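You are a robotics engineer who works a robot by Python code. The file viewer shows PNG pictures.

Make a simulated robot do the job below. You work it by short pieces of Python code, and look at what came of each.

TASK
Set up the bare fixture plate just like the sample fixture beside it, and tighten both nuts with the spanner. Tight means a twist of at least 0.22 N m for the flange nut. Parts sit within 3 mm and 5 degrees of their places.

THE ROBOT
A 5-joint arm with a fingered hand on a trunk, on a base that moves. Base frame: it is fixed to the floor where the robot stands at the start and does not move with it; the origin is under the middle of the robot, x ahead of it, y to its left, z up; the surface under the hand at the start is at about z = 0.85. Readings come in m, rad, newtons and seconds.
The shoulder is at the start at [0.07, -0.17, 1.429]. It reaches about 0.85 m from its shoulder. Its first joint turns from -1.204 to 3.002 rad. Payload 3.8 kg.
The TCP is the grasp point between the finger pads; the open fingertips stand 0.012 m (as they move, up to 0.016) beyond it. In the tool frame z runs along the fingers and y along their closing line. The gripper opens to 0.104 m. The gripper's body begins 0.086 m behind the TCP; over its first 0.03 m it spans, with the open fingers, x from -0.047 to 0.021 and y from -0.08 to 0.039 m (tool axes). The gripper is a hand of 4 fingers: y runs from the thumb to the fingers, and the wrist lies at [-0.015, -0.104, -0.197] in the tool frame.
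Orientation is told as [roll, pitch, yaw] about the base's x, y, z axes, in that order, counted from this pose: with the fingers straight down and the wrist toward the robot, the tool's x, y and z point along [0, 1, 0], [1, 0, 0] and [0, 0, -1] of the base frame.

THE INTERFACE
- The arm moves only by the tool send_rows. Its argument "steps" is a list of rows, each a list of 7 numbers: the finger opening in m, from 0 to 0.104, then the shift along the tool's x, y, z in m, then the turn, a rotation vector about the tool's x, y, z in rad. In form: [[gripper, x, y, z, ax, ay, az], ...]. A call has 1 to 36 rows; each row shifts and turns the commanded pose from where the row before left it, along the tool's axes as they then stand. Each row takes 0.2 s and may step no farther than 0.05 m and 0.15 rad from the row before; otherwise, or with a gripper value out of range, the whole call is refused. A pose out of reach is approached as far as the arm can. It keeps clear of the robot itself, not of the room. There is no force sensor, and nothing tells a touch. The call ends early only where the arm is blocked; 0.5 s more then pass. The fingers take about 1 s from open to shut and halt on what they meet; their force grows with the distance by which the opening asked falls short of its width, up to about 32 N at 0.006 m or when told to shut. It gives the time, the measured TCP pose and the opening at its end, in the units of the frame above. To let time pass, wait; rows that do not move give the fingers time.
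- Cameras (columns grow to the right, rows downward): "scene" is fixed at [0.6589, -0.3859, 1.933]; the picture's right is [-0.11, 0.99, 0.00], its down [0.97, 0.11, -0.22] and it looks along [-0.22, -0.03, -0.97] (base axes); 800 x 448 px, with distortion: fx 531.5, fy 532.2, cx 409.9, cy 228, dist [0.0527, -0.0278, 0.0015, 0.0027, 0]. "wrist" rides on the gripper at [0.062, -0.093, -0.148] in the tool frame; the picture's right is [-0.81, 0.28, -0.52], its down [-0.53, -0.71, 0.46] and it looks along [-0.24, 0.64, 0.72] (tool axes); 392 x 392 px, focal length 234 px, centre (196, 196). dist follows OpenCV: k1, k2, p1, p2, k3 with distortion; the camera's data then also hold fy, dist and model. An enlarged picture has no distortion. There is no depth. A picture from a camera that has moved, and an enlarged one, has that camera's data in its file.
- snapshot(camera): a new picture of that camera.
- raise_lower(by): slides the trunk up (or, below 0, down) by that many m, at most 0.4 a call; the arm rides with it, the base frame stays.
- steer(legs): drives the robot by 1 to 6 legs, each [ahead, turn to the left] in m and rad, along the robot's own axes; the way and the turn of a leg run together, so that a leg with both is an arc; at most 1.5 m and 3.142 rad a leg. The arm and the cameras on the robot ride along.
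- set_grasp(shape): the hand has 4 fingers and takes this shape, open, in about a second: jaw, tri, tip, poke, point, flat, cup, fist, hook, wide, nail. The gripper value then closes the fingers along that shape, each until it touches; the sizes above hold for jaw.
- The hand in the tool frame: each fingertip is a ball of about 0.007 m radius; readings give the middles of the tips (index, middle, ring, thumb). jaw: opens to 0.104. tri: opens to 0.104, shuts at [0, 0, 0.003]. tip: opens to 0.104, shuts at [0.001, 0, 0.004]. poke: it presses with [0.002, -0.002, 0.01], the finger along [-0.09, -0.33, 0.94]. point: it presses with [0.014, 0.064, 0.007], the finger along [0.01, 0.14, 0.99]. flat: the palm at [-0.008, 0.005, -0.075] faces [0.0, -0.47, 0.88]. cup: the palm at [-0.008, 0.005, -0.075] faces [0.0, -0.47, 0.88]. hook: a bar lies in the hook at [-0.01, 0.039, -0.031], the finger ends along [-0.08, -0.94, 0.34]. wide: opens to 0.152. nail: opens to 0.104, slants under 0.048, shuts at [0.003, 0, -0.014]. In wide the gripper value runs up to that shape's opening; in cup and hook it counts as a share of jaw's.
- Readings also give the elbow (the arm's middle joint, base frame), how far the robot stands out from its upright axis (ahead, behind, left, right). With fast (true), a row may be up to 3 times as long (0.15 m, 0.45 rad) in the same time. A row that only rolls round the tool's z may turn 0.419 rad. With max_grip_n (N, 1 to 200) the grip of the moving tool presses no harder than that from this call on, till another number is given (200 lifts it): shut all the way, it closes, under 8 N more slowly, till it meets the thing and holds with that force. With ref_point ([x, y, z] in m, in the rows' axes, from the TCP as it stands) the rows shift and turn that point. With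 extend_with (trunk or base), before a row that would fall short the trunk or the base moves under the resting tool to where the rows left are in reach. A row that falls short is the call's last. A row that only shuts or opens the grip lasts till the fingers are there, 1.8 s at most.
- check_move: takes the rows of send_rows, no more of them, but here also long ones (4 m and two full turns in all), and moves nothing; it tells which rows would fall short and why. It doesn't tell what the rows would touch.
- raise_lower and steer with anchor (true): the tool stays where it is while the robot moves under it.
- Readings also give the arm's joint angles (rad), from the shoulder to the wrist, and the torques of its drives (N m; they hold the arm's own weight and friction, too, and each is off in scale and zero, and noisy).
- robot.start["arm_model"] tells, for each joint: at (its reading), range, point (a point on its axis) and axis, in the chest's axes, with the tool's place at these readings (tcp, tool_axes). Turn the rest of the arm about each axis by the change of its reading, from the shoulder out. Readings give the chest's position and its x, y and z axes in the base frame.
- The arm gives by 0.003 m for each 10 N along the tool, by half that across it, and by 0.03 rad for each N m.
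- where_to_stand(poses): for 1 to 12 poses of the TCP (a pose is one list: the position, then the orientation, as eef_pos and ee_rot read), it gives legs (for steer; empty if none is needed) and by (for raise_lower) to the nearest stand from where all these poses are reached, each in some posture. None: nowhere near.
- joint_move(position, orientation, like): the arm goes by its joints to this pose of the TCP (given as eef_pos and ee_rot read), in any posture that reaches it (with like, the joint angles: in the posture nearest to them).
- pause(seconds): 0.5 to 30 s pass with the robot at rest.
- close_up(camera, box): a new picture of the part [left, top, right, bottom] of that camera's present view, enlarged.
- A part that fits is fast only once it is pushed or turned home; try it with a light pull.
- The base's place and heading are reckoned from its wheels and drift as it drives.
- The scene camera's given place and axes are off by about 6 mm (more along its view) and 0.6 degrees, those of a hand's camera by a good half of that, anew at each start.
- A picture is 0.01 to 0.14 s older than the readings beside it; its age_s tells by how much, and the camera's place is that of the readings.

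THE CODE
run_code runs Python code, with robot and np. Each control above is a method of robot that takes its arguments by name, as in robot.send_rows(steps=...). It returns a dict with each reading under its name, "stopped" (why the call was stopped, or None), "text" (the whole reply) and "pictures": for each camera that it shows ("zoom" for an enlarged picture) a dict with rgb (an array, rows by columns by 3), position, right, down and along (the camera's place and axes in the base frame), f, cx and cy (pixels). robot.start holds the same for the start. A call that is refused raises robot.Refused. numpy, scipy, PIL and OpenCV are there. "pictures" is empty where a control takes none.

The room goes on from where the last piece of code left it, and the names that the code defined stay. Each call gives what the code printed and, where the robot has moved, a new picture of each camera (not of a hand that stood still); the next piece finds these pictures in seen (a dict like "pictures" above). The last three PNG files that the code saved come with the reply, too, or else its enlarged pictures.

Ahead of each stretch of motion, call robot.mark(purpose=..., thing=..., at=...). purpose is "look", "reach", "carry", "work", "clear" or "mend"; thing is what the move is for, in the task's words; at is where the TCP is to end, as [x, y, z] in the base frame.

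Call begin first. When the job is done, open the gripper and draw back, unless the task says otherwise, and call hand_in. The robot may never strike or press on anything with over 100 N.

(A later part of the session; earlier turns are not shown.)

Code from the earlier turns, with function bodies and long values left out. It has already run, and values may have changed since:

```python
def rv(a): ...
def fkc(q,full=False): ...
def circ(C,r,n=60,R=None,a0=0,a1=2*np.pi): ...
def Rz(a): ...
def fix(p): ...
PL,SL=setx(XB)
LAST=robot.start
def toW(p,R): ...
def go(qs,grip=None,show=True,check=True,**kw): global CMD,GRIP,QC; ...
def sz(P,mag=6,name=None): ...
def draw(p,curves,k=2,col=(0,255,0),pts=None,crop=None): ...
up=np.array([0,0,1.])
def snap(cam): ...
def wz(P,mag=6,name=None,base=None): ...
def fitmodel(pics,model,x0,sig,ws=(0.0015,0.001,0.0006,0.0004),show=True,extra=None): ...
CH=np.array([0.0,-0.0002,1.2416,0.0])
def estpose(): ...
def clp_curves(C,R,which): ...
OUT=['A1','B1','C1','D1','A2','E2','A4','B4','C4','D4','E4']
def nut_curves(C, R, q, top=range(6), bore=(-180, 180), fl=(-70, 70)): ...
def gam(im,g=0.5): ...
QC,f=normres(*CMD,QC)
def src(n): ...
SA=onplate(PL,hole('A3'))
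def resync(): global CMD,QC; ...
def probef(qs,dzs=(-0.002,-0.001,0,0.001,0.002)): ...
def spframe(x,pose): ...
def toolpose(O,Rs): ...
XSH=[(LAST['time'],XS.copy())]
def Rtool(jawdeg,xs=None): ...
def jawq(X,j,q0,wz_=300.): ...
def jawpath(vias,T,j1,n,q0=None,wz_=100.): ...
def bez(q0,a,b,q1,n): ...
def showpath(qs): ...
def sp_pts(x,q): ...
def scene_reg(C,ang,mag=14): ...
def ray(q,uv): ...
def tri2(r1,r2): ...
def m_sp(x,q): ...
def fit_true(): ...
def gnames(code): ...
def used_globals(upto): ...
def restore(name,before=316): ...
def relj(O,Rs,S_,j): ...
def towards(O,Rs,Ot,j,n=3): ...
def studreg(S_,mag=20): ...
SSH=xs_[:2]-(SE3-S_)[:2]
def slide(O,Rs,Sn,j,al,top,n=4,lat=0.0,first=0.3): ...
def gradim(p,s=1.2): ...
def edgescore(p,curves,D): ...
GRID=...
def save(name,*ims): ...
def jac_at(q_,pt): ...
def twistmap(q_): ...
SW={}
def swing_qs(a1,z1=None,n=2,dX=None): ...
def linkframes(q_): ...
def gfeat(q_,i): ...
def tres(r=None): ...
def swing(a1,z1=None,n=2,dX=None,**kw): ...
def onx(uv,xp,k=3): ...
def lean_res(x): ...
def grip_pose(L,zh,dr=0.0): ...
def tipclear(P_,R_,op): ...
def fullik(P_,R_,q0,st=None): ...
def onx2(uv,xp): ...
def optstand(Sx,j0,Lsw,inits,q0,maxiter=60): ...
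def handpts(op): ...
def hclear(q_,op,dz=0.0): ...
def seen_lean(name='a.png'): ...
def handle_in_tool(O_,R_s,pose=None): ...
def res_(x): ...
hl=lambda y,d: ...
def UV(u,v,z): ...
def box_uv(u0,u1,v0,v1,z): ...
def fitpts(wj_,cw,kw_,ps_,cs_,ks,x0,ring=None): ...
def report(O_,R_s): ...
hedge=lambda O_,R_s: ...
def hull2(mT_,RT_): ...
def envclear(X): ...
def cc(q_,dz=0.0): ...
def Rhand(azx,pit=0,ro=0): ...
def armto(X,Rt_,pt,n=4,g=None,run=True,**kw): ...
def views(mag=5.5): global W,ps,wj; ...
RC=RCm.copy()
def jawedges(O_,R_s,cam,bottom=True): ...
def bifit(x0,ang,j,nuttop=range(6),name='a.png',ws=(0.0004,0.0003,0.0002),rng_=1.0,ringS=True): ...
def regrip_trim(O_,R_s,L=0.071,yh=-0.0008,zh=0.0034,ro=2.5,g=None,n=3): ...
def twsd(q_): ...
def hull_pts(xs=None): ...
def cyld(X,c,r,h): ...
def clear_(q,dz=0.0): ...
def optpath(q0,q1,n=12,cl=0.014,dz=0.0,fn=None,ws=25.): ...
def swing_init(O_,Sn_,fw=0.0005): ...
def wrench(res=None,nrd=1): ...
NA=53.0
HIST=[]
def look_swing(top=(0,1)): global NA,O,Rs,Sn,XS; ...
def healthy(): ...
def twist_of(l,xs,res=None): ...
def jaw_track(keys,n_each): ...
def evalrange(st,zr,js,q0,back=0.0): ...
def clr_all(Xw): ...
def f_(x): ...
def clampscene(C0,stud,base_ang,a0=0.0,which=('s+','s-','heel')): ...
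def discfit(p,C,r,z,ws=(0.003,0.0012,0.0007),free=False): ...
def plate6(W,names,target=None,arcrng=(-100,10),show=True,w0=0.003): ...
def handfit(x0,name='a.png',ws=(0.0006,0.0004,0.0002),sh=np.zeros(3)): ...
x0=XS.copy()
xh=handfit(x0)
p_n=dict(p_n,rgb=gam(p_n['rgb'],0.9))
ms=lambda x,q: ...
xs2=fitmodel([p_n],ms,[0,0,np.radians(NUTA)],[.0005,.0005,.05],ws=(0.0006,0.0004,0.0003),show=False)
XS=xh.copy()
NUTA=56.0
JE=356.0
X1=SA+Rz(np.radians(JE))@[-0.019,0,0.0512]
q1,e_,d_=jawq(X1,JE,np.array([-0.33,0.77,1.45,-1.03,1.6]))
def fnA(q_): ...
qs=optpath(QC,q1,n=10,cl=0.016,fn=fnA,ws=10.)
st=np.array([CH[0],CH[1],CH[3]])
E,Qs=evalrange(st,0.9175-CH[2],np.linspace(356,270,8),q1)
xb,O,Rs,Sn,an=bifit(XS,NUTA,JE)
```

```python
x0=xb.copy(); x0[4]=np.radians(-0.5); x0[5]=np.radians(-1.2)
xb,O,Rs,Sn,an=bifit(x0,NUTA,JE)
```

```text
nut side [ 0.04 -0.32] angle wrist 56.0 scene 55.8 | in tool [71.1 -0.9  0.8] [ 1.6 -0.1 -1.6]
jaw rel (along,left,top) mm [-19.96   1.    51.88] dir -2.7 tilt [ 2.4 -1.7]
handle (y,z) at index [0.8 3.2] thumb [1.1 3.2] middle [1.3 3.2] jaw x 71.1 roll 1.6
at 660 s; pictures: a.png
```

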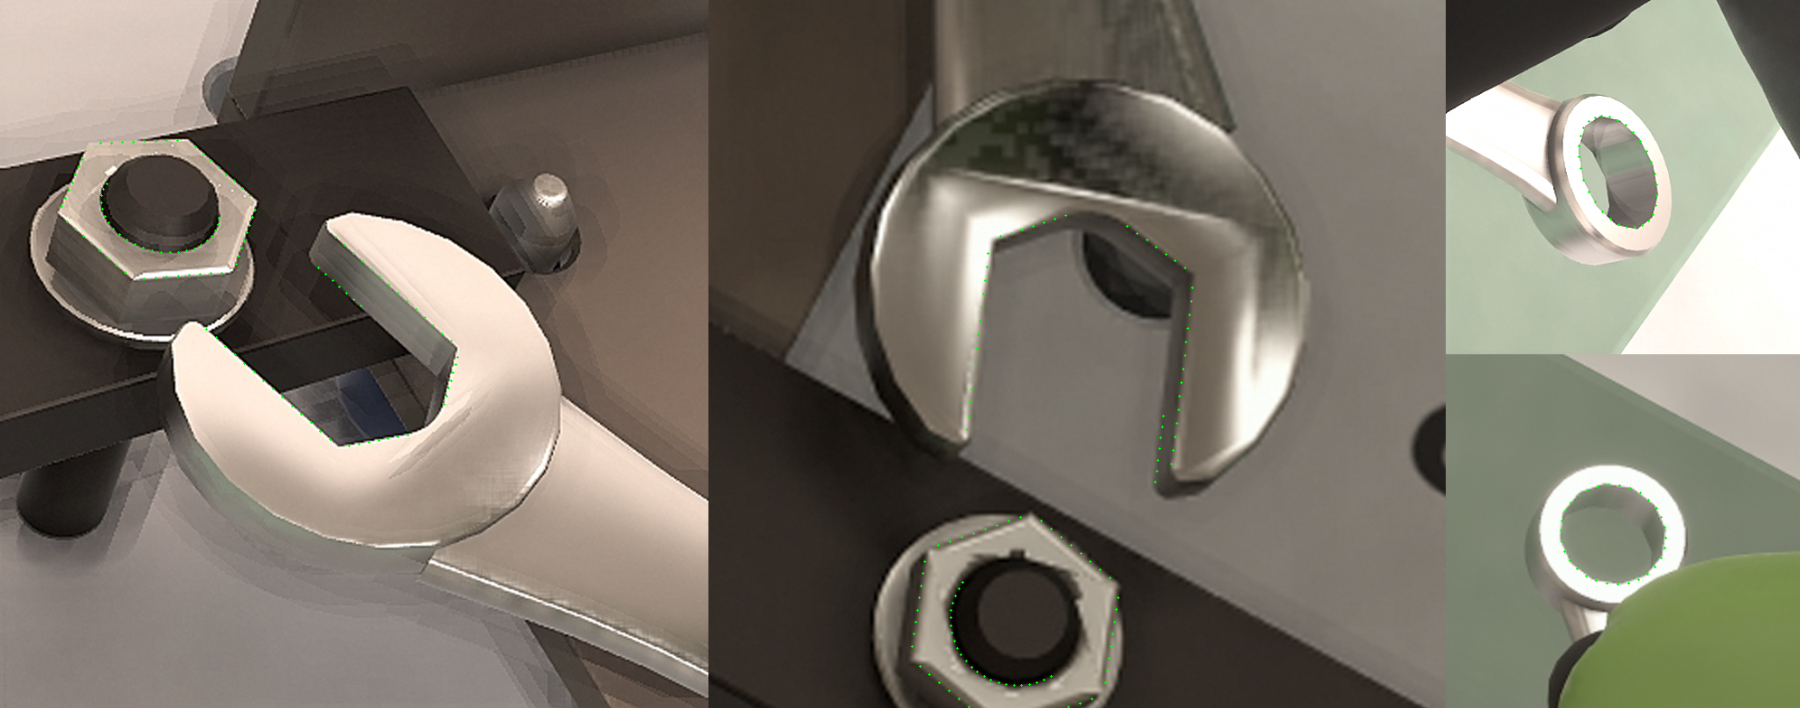

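```python
XS=xb.copy(); JE=355.9
Rw=Rtool(285); Pw=SA+0.0477*up-Rw@XS[:3]
robot.mark(purpose='work',thing='nut on A3',at=[float(a) for a in Pw.round(3)])
qs=slide(O,Rs,Sn,JE,-0.0118,0.0495,n=3,first=0.25); print(probef(qs))
r=go(qs); resync()
print(tres().round(2), LAST['opening'])
xb,O,Rs,Sn,an=bifit(XS,NUTA,JE)
```

```text
slide mm [ 8.16 -0.96 -2.38] left [-2.2  0.2  0. ]
['-2:ok', '-1:ok', '0:ok', '1:ok', '2:ok']
t 661.1 stop None pos [ 0.3898 -0.2252  0.9208] rpy [  0.29  -3.95 -80.72] open 0.0089 err mm [-0.1 -0.5  0.3] deg [-0.13 -0.    0.06] tq [ 2.29 10.57  3.12  0.06  0.07]
[ 1.61  0.04 -0.03  0.04 -0.01] 0.0089
nut side [-0.06 -0.12] angle wrist 56.1 scene 56.0 | in tool [71.  -1.2  0.3] [ 1.8  0.1 -1.7]
jaw rel (along,left,top) mm [-11.67   0.07  50.77] dir -3.9 tilt [ 0.9 -2. ]
handle (y,z) at index [0.6 3. ] thumb [0.9 3. ] middle [1.2 3. ] jaw x 71.0 roll 1.8
at 661 s; pictures: scene, wrist, a.png
```

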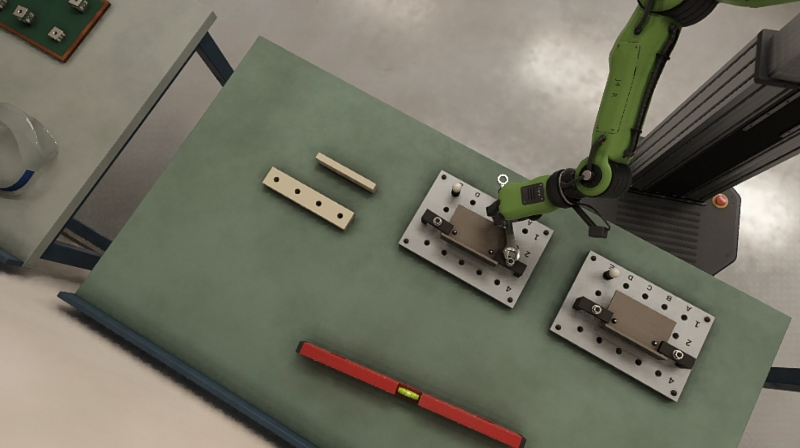

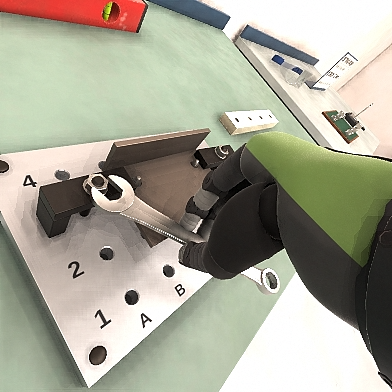

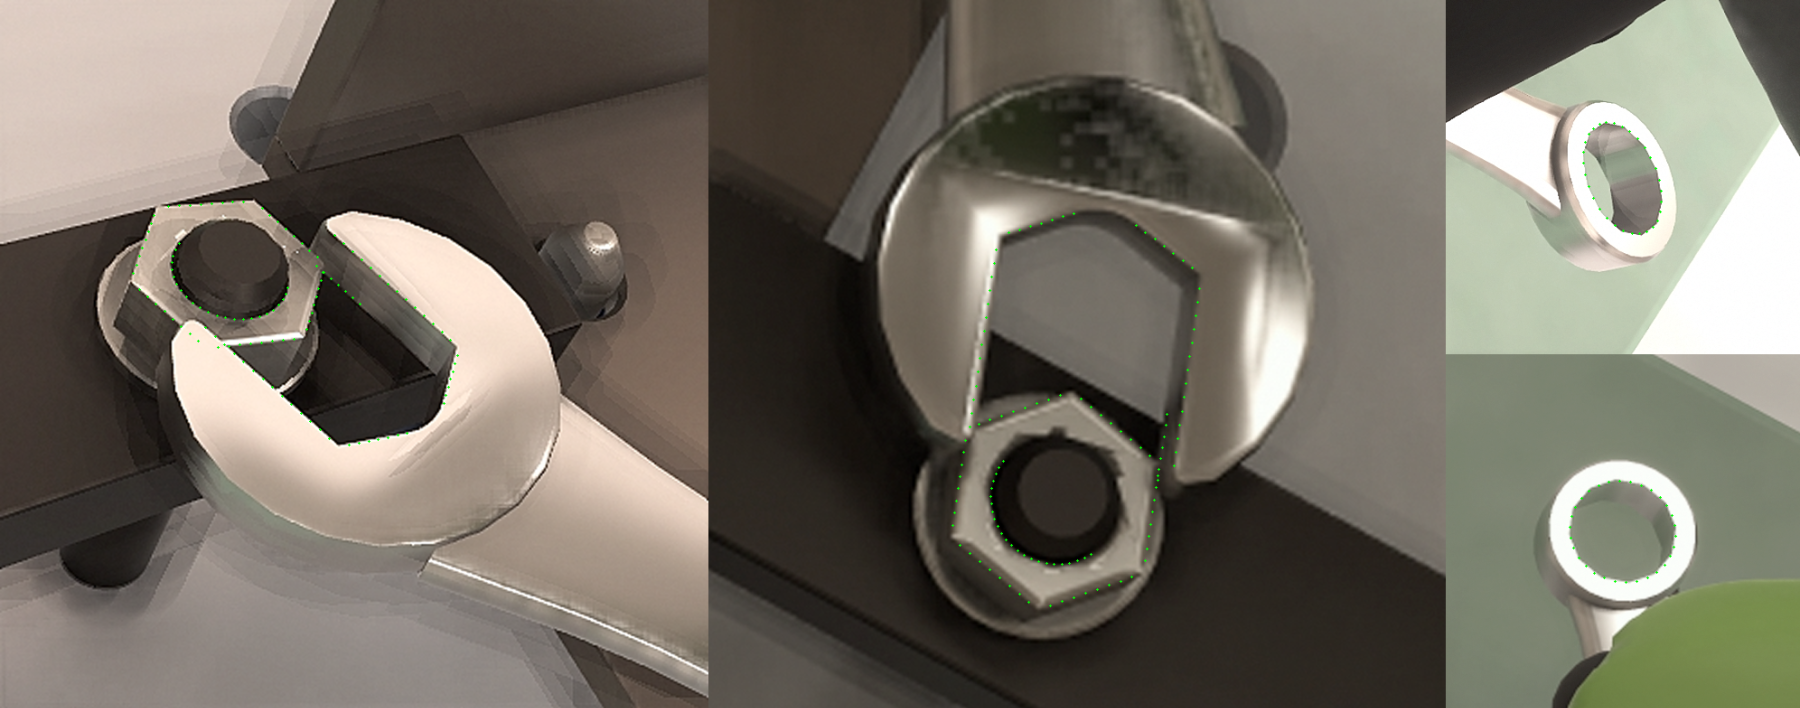

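```python
XS=xb.copy()
qs=slide(O,Rs,Sn,JE,-0.0012,0.0479,n=4,first=0.5); print(probef(qs))
r=go(qs); resync()
print(tres().round(2), LAST['opening'])
xb,O,Rs,Sn,an=bifit(XS,NUTA,JE,nuttop=[4,5])
```

```text
slide mm [10.47 -0.07 -2.87] left [-1.9  0.1  0. ]
['-2:ok', '-1:ok', '0:ok', '1:ok', '2:ok']
t 662.4 stop None pos [ 0.4011 -0.2264  0.9176] rpy [ -0.23  -3.38 -80.72] open 0.0089 err mm [ 0.8 -0.8 -0.5] deg [0.12 0.27 0.18] tq [ 3.03 10.75  3.25  0.12  0.03]
[ 2.09  0.15 -0.03  0.08 -0.05] 0.0089
nut side [ 0.04 -0.31] angle wrist 56.5 scene 56.6 | in tool [71.1 -0.7  0.1] [ 1.6  0.3 -1.3]
jaw rel (along,left,top) mm [-0.43  0.05 47.7 ] dir -4.4 tilt [ 0.5 -1.8]
handle (y,z) at index [0.7 2.9] thumb [0.9 3. ] middle [1.1 3. ] jaw x 71.1 roll 1.6
at 662 s; pictures: scene, wrist, a.png
```

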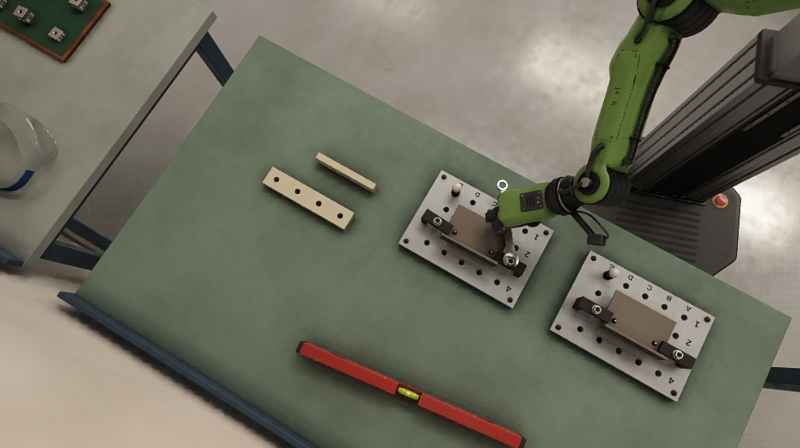

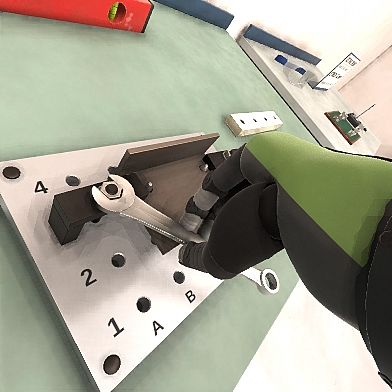

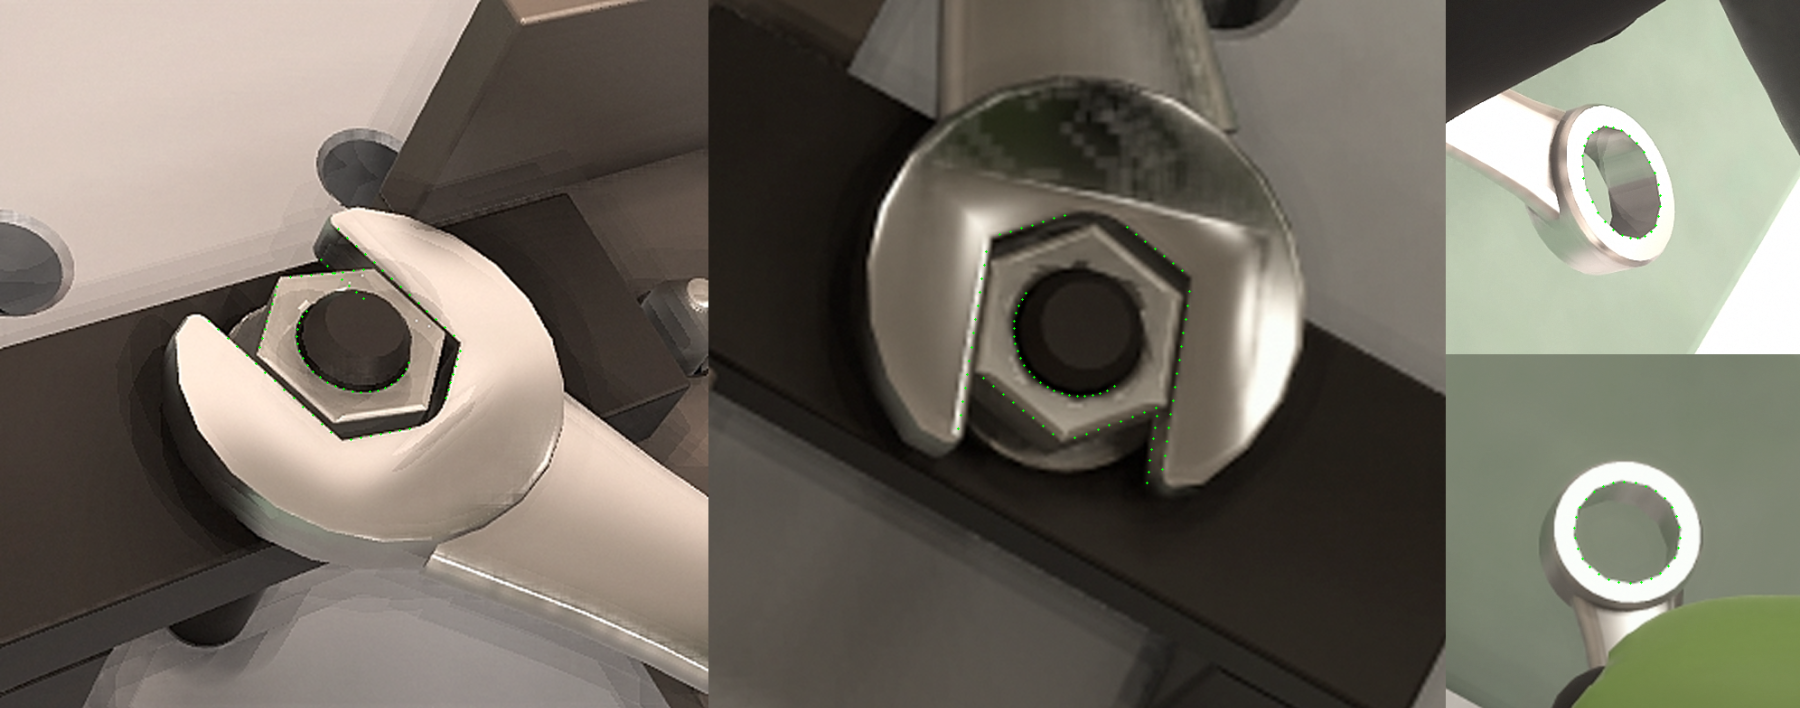

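```python
XS=xb.copy(); swing_init(O,Sn,fw=-0.0003)
def clampA():
    S_=SA; R0=Rz(PL[3]-np.pi/2); p2=sz(S_+0.04*up+R0@[-0.005,0,0],10); pg=dict(p2,rgb=gam(p2['rgb'],0.7))
    m=lambda x,q:clp_curves(S_+R0@np.r_[x[:2],0.040],R0@Rz(x[2]),('s+','s-','heel'))
    x=fitmodel([pg],m,CLA,[.001,.001,.03],ws=(0.001,0.0005),show=False); CLA[:]=x; print('clamp A3',(x[:2]*1e3).round(2),'turn %.2f'%np.degrees(x[2])); return np.degrees(x[2])
CLA=np.array([-0.0001,0.0008,np.radians(0.7)]); clampA()
LOGA1=[]
for a_,n_ in ((7,2),(18,3),(29,3)):
    T_,w=swing(a_,n=n_); look_swing(); c_=clampA(); LOGA1.append((a_,tres(),T_,NA,XS.copy(),c_))
    if not healthy() or LAST['opening']<0.0062 or c_<-2.5: print('CHECK'); break
```

```text
clamp A3 [-0.02  0.82] turn 0.83
t 663.1 a 7 err tool mm [0.4 0.1 0.1] res [ 1.87  0.18 -0.33 -0.04 -0.01] F [ 0.6  1.6 -0.1] Mz -0.01 twist -0.12 +-0.09 open 0.0089
nut side [-0.02 -0.08] angle wrist 51.9 scene 51.7 | in tool [71.2 -1.1  0. ] [ 2.7  0.3 -1.9]
jaw rel (along,left,top) mm [-0.79 -0.03 47.71] dir -11.0 tilt [ 0.1 -0.1]
handle (y,z) at index [0.8 2.9] thumb [1.1 3. ] middle [1.4 3. ] jaw x 71.2 roll 2.7
cmd 348.9 nut 351.9 jaw 349.0 [[0.0084, 0.0108, 0.0037], [-0.0087, 0.0129, 0.0037]] [-0.0013, -0.0114, 0.0031]
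clamp A3 [-0.02  0.78] turn 0.64
t 664.1 a 18 err tool mm [ 0.8 -0.5  1. ] res [ 2.07  0.    0.32 -0.09 -0.07] F [ 0.2 -0.6 -1.7] Mz -0.03 twist 0.02 +-0.08 open 0.0092
nut side [-0.06 -0.13] angle wrist 40.9 scene 40.4 | in tool [71.5  0.1  0.5] [ 2.2 -0.8 -1.3]
jaw rel (along,left,top) mm [-0.79 -0.03 47.75] dir -22.4 tilt [-1.1  0.3]
handle (y,z) at index [1.4 2.1] thumb [1.6 2. ] middle [1.8 1.9] jaw x 71.4 roll 2.2
cmd 337.9 nut 340.9 jaw 337.6 [[0.009, 0.0121, 0.0045], [-0.0087, 0.0129, 0.0037]] [-0.0013, -0.0114, 0.0031]
clamp A3 [-0.02  0.76] turn 0.60
t 665.1 a 29 err tool mm [-0.4  0.2  0.2] res [ 1.98 -0.26 -0.19 -0.23 -0.01] F [-0.2 -0.3 -1.3] Mz 0.01 twist 0.03 +-0.08 open 0.0092
nut side [-0.13 -0.05] angle wrist 30.0 scene 29.8 | in tool [71.4 -0.8  0.2] [ 2.   0.2 -1.7]
jaw rel (along,left,top) mm [-0.91 -0.08 47.67] dir -33.3 tilt [-0.5  1. ]
handle (y,z) at index [1.  2.9] thumb [1.3 3. ] middle [1.6 3. ] jaw x 71.5 roll 2.0
cmd 326.9 nut 330.0 jaw 326.7 [[0.009, 0.0121, 0.0045], [-0.0087, 0.0129, 0.0037]] [-0.0013, -0.0114, 0.0031]
clamp A3 [0.01 0.78] turn 0.57
at 665 s; pictures: scene, wrist, a.png
```

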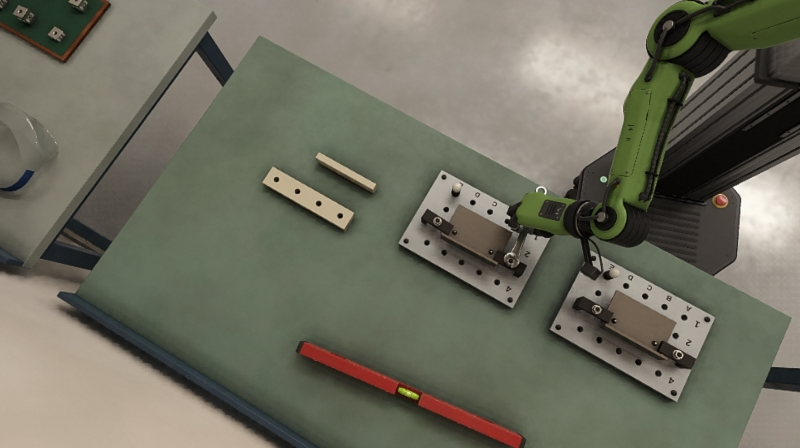

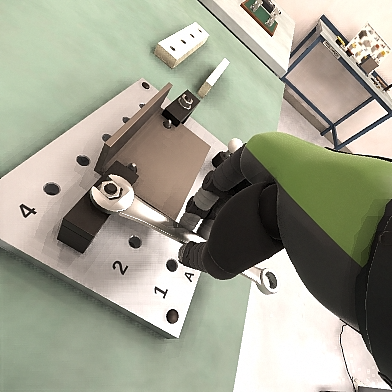

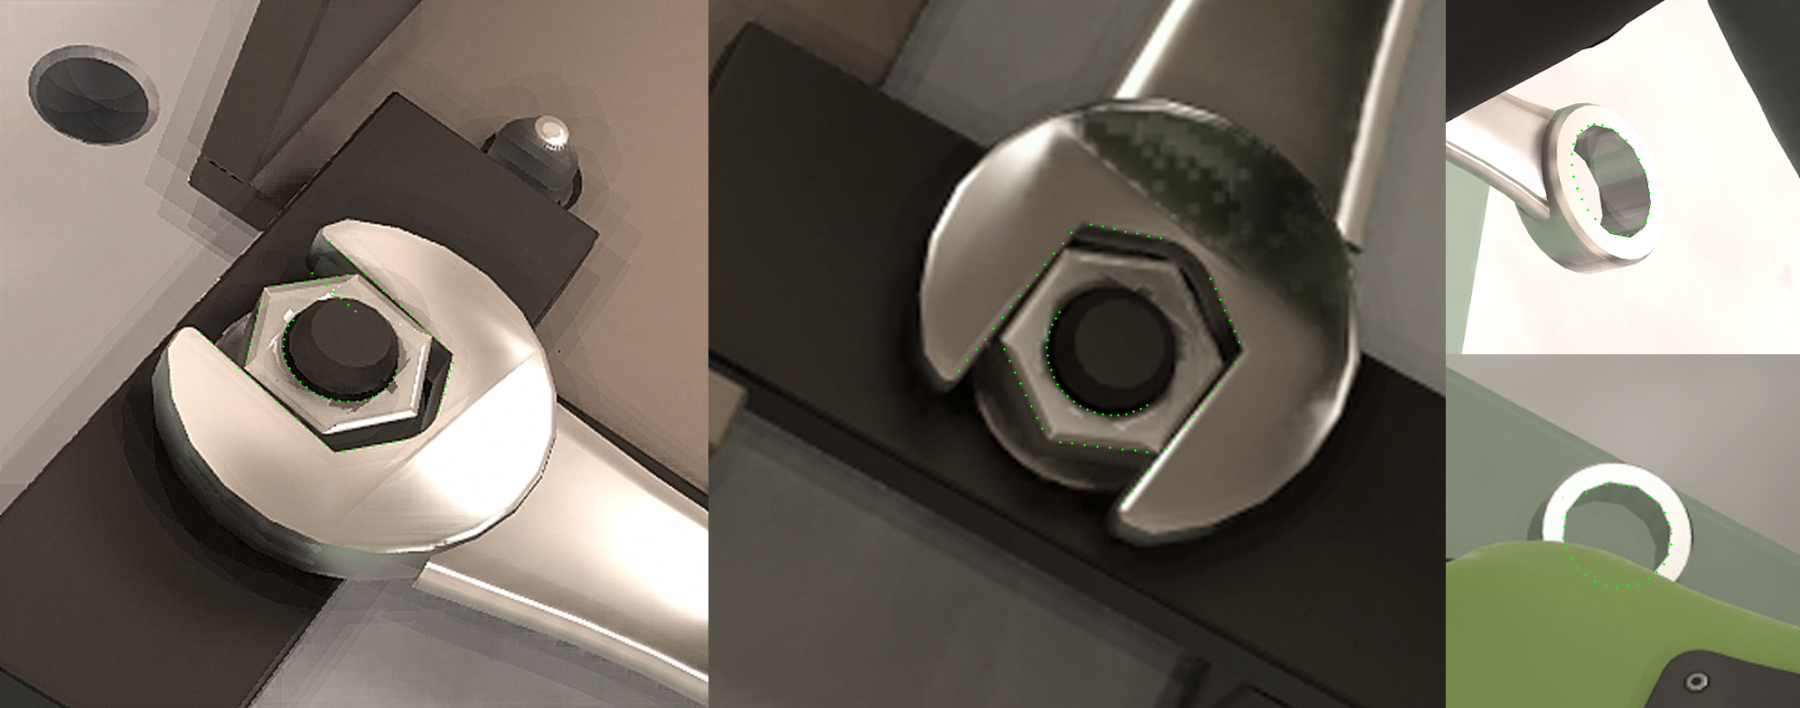

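```python
def look_swing(ringS=True):
    global XS,NA,O,Rs,Sn
    P_,R_=estpose(); O_,R_s=spframe(XS,(P_,R_)); j=np.degrees(np.arctan2(R_s[1,0],R_s[0,0]))%360
    ang=(j+3.0)%60; k0=int(round((j+3-ang)/60)); tp=[(k0-1)%6,k0%6]
    xb_,O,Rs,Sn,an_=bifit(XS,ang,j,nuttop=tp,ringS=ringS); XS=xb_.copy(); XSH.append((LAST['time'],XS.copy())); NA=an_+60*k0
    j=np.degrees(np.arctan2(Rs[1,0],Rs[0,0]))%360; HIST.append((LAST['time'],SW['a'],NA,j,SW['log'][-1][3] if SW['log'] else 0)); print('cmd %.1f nut %.1f jaw %.1f'%(JE-SW['a'],NA,j),LAST['fingertips'][:2],LAST['fingertips'][3])
print(probef(swing_qs(78,n=12)[0]))
for a_,n_ in ((40,3),(51,3)):
    T_,w=swing(a_,n=n_); look_swing(); c_=clampA(); LOGA1.append((a_,tres(),T_,NA,XS.copy(),c_))
    if not healthy() or LAST['opening']<0.0062 or c_<-2.5: print('CHECK'); break
```

```text
['-2:ok', '-1:ok', '0:ok', '1:ok', '2:ok']
t 666.0 a 40 err tool mm [ 0.8 -0.3  0.3] res [ 1.63 -0.2  -0.31 -0.42 -0.03] F [-1.1 -0.3 -1.7] Mz 0.02 twist 0.04 +-0.08 open 0.0092
nut side [-0.1  -0.17] angle wrist 18.9 scene 18.8 | in tool [71.7 -0.4  0.8] [ 1.5 -0.3 -1.3]
jaw rel (along,left,top) mm [-0.87 -0.08 47.62] dir -44.4 tilt [-1.1  0.9]
handle (y,z) at index [1. 3.] thumb [1.2 3. ] middle [1.5 2.9] jaw x 71.7 roll 1.5
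cmd 315.9 nut 318.9 jaw 315.6 [[0.009, 0.0121, 0.0045], [-0.0087, 0.0129, 0.0037]] [-0.0013, -0.0114, 0.0031]
clamp A3 [0.02 0.82] turn 0.48
t 667.0 a 51 err tool mm [-0.1  0.3 -0.5] res [ 2.   -0.5   0.37 -0.24 -0.05] F [-1.1 -1.8 -2.2] Mz 0.01 twist 0.14 +-0.07 open 0.0105
nut side [-0.02  0.12] angle wrist 8.1 scene 8.0 | in tool [74.  -0.9  0.3] [ 2.2 -0.8 -1.2]
jaw rel (along,left,top) mm [ 1.01 -0.01 47.66] dir -55.6 tilt [-1.9  1.1]
handle (y,z) at index [0.3 1.8] thumb [0.5 1.7] middle [0.7 1.6] jaw x 73.9 roll 2.2
cmd 304.9 nut 308.1 jaw 304.4 [[0.0087, 0.011, 0.0032], [-0.0083, 0.0116, 0.0028]] [-0.0002, -0.012, 0.0033]
clamp A3 [0.01 0.85] turn 0.44
at 667 s; pictures: scene, wrist, a.png
```

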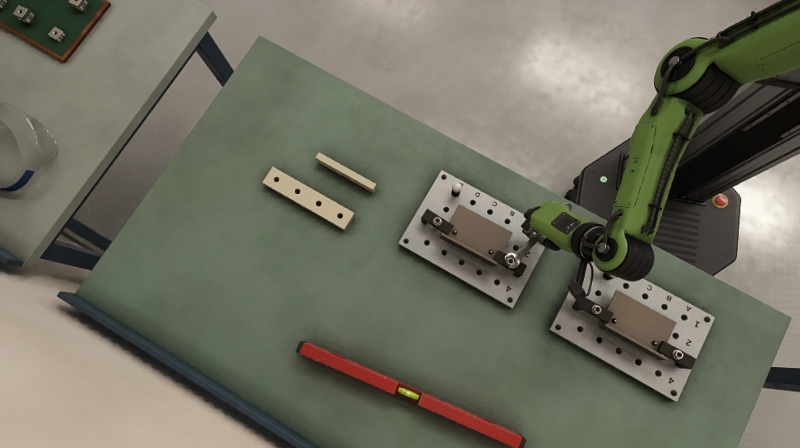

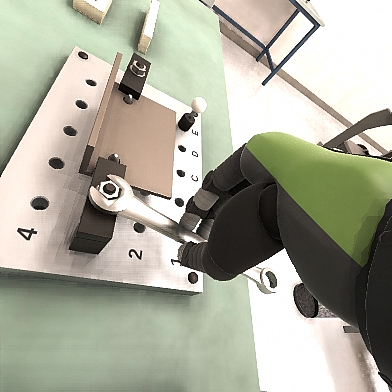

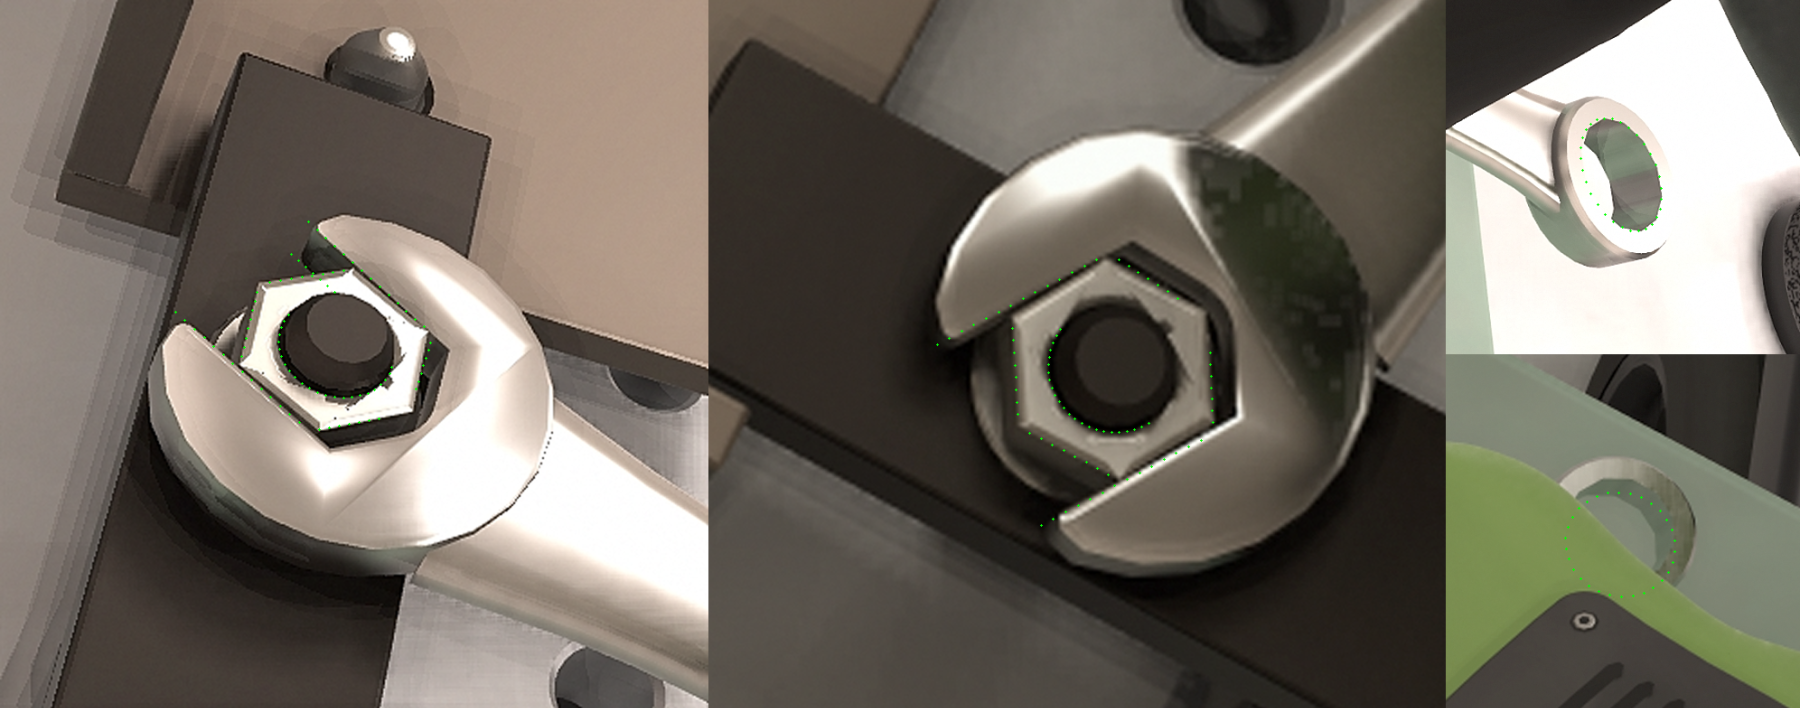

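```python
def look_swing(ringS=True,rng_=0.35):
    global XS,NA,O,Rs,Sn
    P_,R_=estpose(); O_,R_s=spframe(XS,(P_,R_)); j=np.degrees(np.arctan2(R_s[1,0],R_s[0,0]))%360
    ang=(j+3.0)%60; k0=int(round((j+3-ang)/60)); tp=[(k0-1)%6,k0%6]
    xb_,O,Rs,Sn,an_=bifit(XS,ang,j,nuttop=tp,ringS=ringS,rng_=rng_); XS=xb_.copy(); XSH.append((LAST['time'],XS.copy())); NA=an_+60*k0
    j=np.degrees(np.arctan2(Rs[1,0],Rs[0,0]))%360; HIST.append((LAST['time'],SW['a'],NA,j,SW['log'][-1][3] if SW['log'] else 0)); print('cmd %.1f nut %.1f jaw %.1f'%(JE-SW['a'],NA,j),LAST['fingertips'][:2],LAST['fingertips'][3])
XS=LOGA1[-2][4].copy(); look_swing(); print(healthy())
```

```text
nut side [-0.02  0.13] angle wrist 8.0 scene 7.9 | in tool [72.1 -1.3  0.3] [ 1.9 -0.2 -1.8]
jaw rel (along,left,top) mm [-0.89 -0.1  47.6 ] dir -54.9 tilt [-1.2  1. ]
handle (y,z) at index [0.6 2.6] thumb [1.  2.6] middle [1.3 2.6] jaw x 72.1 roll 1.9
cmd 304.9 nut 308.0 jaw 305.1 [[0.0087, 0.011, 0.0032], [-0.0083, 0.0116, 0.0028]] [-0.0002, -0.012, 0.0033]
True
at 667 s; pictures: a.png
```

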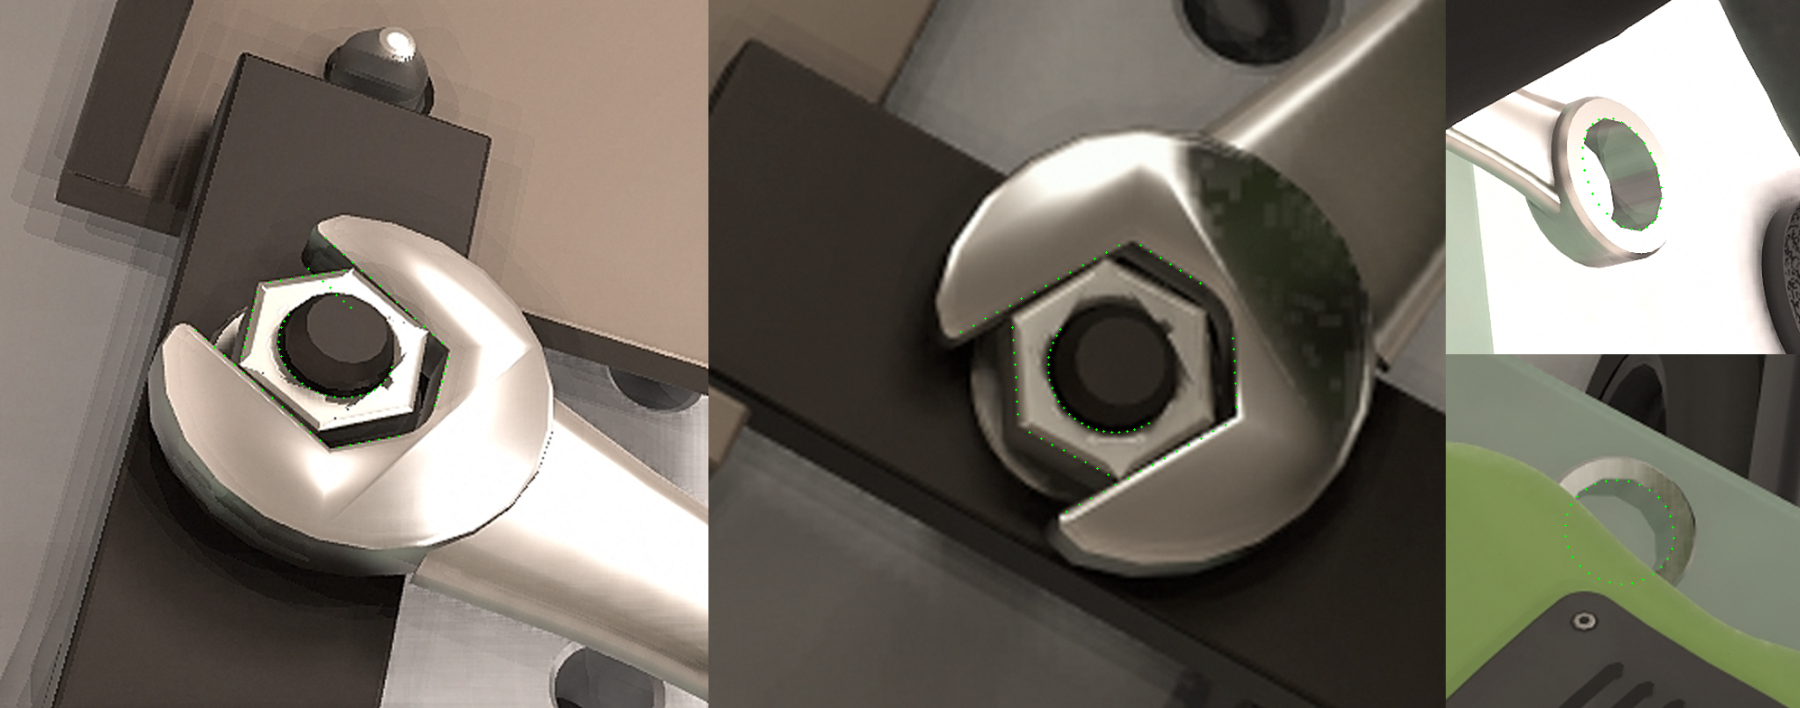

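```python
for a_,n_ in ((61,3),(70,2),(78,2)):
    T_,w=swing(a_,n=n_); look_swing(); c_=clampA(); LOGA1.append((a_,tres(),T_,NA,XS.copy(),c_))
    if not healthy() or LAST['opening']<0.0062 or c_<-2.5: print('CHECK'); break
```

```text
t 668.0 a 61 err tool mm [-0.5 -0.9  0.5] res [ 3.16 -0.98  0.09 -0.24 -0.07] F [-1.5 -2.4 -2.5] Mz 0.01 twist 0.19 +-0.07 open 0.0106
nut side [-0.05  0.08] angle wrist 58.7 scene 58.5 | in tool [72.1 -1.9  0.4] [ 2.7 -0.2 -2.4]
jaw rel (along,left,top) mm [-0.9  -0.1  47.59] dir -64.6 tilt [-1.4  1.1]
handle (y,z) at index [0.6 2.7] thumb [1.  2.7] middle [1.4 2.6] jaw x 72.1 roll 2.7
cmd 294.9 nut 298.7 jaw 295.4 [[0.0087, 0.011, 0.0032], [-0.0083, 0.0116, 0.0028]] [-0.0004, -0.0106, 0.0025]
clamp A3 [0.01 0.85] turn 0.47
t 668.9 a 70 err tool mm [-0.3  0.8 -0.9] res [ 3.56 -0.46 -0.05  0.    0.02] F [-0.1 -2.1 -2.1] Mz 0.03 twist 0.18 +-0.07 open 0.0105
nut side [-0.04 -0.08] angle wrist 49.7 scene 49.9 | in tool [72.1 -1.7  0.8] [ 3.7 -0.6 -2.3]
jaw rel (along,left,top) mm [-0.86 -0.02 47.71] dir -73.5 tilt [-1.8  1.2]
handle (y,z) at index [0.7 2.7] thumb [1.1 2.6] middle [1.5 2.5] jaw x 72.1 roll 3.7
cmd 285.9 nut 289.7 jaw 286.5 [[0.0087, 0.011, 0.0032], [-0.0083, 0.0116, 0.0028]] [-0.0003, -0.0108, 0.0021]
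clamp A3 [0.02 0.86] turn 0.46
t 669.8 a 78 err tool mm [ 0.4 -0.  -0.7] res [ 3.92 -1.79  0.32 -0.26 -0.05] F [-2.6 -3.2 -3.3] Mz 0.04 twist 0.29 +-0.07 open 0.0099
nut side [-0.23  0.21] angle wrist 42.2 scene 42.5 | in tool [72.1 -2.2  0.6] [ 5.2 -0.3 -3.1]
jaw rel (along,left,top) mm [-0.99 -0.06 47.6 ] dir -80.9 tilt [-0.8  1.7]
handle (y,z) at index [0.9 2.9] thumb [1.4 2.9] middle [2.  2.9] jaw x 72.1 roll 5.2
cmd 277.9 nut 282.2 jaw 279.1 [[0.0087, 0.011, 0.0032], [-0.0083, 0.0116, 0.0028]] [-0.0003, -0.0115, 0.0033]
clamp A3 [0.03 0.83] turn 0.54
at 670 s; pictures: scene, wrist, a.png
```

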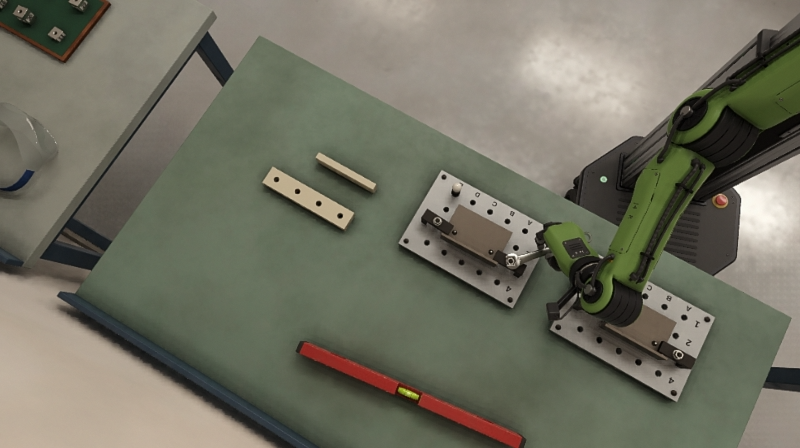

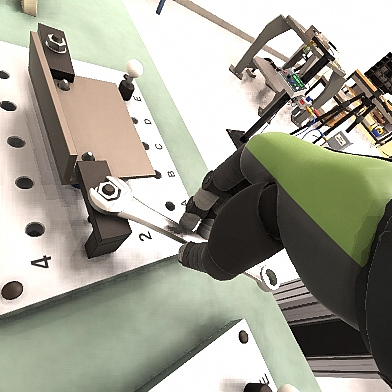

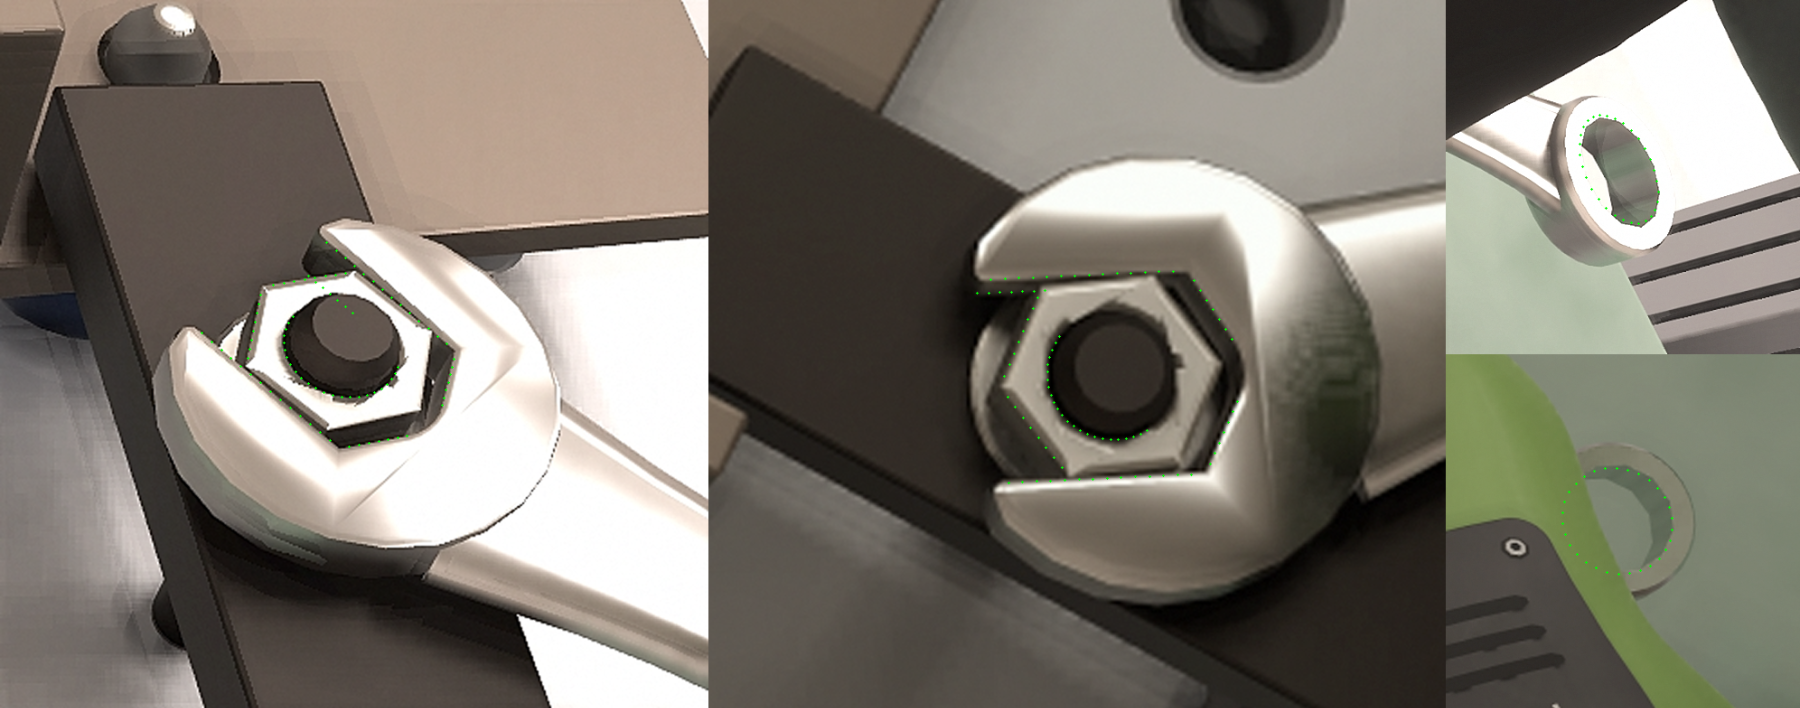

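```python
T_,w=swing(73.6); look_swing(rng_=0.7); print(healthy())
jn=NA
qs=jaw_track([(jn-0.5,-0.0195,0.0503),(jn+60,-0.0195,0.0505)],[3,11])
pf=showpath(qs)
for q_ in qs:
    P_,R_=toW(*fkc(q_)); print({k:round(v*1e3,1) for k,v in clr_all(P_+hull_pts()@R_.T).items() if v<0.025})
```

```text
t 670.6 a 73.6 err tool mm [ 0.4 -0.2 -0.4] res [ 3.22 -0.16  0.27 -0.23  0.07] F [-0.5 -1.5 -3.2] Mz 0.05 twist 0.17 +-0.07 open 0.0098
nut side [-0.15  0.08] angle wrist 43.5 scene 43.3 | in tool [71.8 -2.   0.8] [ 4.1 -0.5 -2.3]
jaw rel (along,left,top) mm [-1.31 -0.05 46.76] dir -77.2 tilt [-1.4  1.1]
handle (y,z) at index [0.4 2.8] thumb [0.8 2.8] middle [1.1 2.7] jaw x 71.8 roll 4.1
cmd 282.3 nut 283.5 jaw 282.8 [[0.0087, 0.011, 0.0032], [-0.0083, 0.0116, 0.0028]] [0.0006, -0.0123, 0.0029]
True
tilt left [-0.  -0.  -0.   0.4  1.   1.6  2.2  2.6  2.6  2.4  2.1  1.8  1.5  1.3]
[ 0.4709 -0.2078  0.9181] [ 0.22  0.47  1.11 -1.9   2.37] [  -0.   -3. -154.] {'wall': 23, 'studA': -1, 'clA': 2}
[ 0.4693 -0.2006  0.9195] [ 0.21  0.46  1.15 -1.93  2.38] [  -0.   -3. -154.] {'studA': -1, 'clA': 4}
[ 0.4681 -0.1954  0.9206] [ 0.19  0.46  1.18 -1.94  2.38] [  -0.   -3. -154.] {'studA': 3, 'clA': 5}
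[ 0.4673 -0.1955  0.9206] [ 0.17  0.47  1.21 -1.93  2.36] [  -0.   -2. -152.] {'studA': 3, 'clA': 5}
[ 0.466  -0.196   0.9206] [ 0.12  0.48  1.27 -1.91  2.3 ] [  -1.   -2. -148.] {'studA': 3, 'clA': 5}
[ 0.4642 -0.1967  0.9206] [ 0.06  0.5   1.34 -1.88  2.24] [  -1.   -1. -142.] {'studA': 3, 'clA': 5}
[ 0.4621 -0.1978  0.9206] [-0.    0.53  1.4  -1.82  2.16] [  -1.   -1. -135.] {'studA': 3, 'clA': 5}
[ 0.4601 -0.1993  0.9206] [-0.07  0.56  1.46 -1.75  2.08] [  -1.   -1. -128.] {'studA': 3, 'clA': 5}
[ 0.4582 -0.2011  0.9207] [-0.14  0.59  1.51 -1.67  2.01] [  -0.   -1. -120.] {'studA': 3, 'clA': 5}
[ 0.4566 -0.2031  0.9207] [-0.2   0.63  1.54 -1.57  1.94] [  -0.   -1. -113.] {'wall': 30, 'studA': 3, 'clA': 5}
[ 0.4553 -0.205   0.9207] [-0.26  0.66  1.56 -1.48  1.89] [   0.   -2. -106.] {'wall': 29, 'studA': 3, 'clA': 5}
[ 0.4545 -0.2068  0.9207] [-0.3   0.69  1.57 -1.39  1.84] [   0.   -2. -100.] {'wall': 27, 'studA': 3, 'clA': 5}
[ 0.454  -0.2081  0.9207] [-0.33  0.72  1.57 -1.32  1.81] [  1.  -3. -96.] {'wall': 26, 'studA': 3, 'clA': 5}
[ 0.4537 -0.2088  0.9208] [-0.35  0.73  1.57 -1.29  1.79] [  1.  -3. -94.] {'wall': 26, 'studA': 3, 'clA': 5}
['-2:ok', '-1:ok', '0:ok', '1:ok', '2:ok'] (np.float64(0.0122), np.float64(0.134))
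{'ownwall': np.float64(22.8), 'ownflat': np.float64(18.5), 'ownstudA': np.float64(-1.2), 'ownclA': np.float64(2.4)}
{'ownflat': np.float64(23.7), 'ownstudA': np.float64(-0.6), 'ownclA': np.float64(3.8)}
{'ownstudA': np.float64(3.5), 'ownclA': np.float64(4.9)}
{'ownstudA': np.float64(3.4), 'ownclA': np.float64(4.9)}
{'ownstudA': np.float64(3.4), 'ownclA': np.float64(4.8)}
{'ownstudA': np.float64(3.3), 'ownclA': np.float64(4.7)}
{'ownflat': np.float64(23.8), 'ownstudA': np.float64(3.3), 'ownclA': np.float64(4.7)}
{'ownflat': np.float64(22.2), 'ownstudA': np.float64(3.2), 'ownclA': np.float64(4.7)}
{'ownflat': np.float64(20.7), 'ownstudA': np.float64(3.2), 'ownclA': np.float64(4.7)}
{'ownflat': np.float64(19.2), 'ownstudA': np.float64(3.2), 'ownclA': np.float64(4.8)}
{'ownflat': np.float64(18.2), 'ownstudA': np.float64(3.2), 'ownclA': np.float64(4.9)}
{'ownflat': np.float64(17.7), 'ownstudA': np.float64(3.3), 'ownclA': np.float64(5.0)}
{'ownflat': np.float64(17.4), 'ownstudA': np.float64(3.3), 'ownclA': np.float64(5.1)}
{'ownflat': np.float64(16.4), 'ownstudA': np.float64(3.4), 'ownclA': np.float64(5.2)}
at 671 s; pictures: scene, wrist, a.png
```

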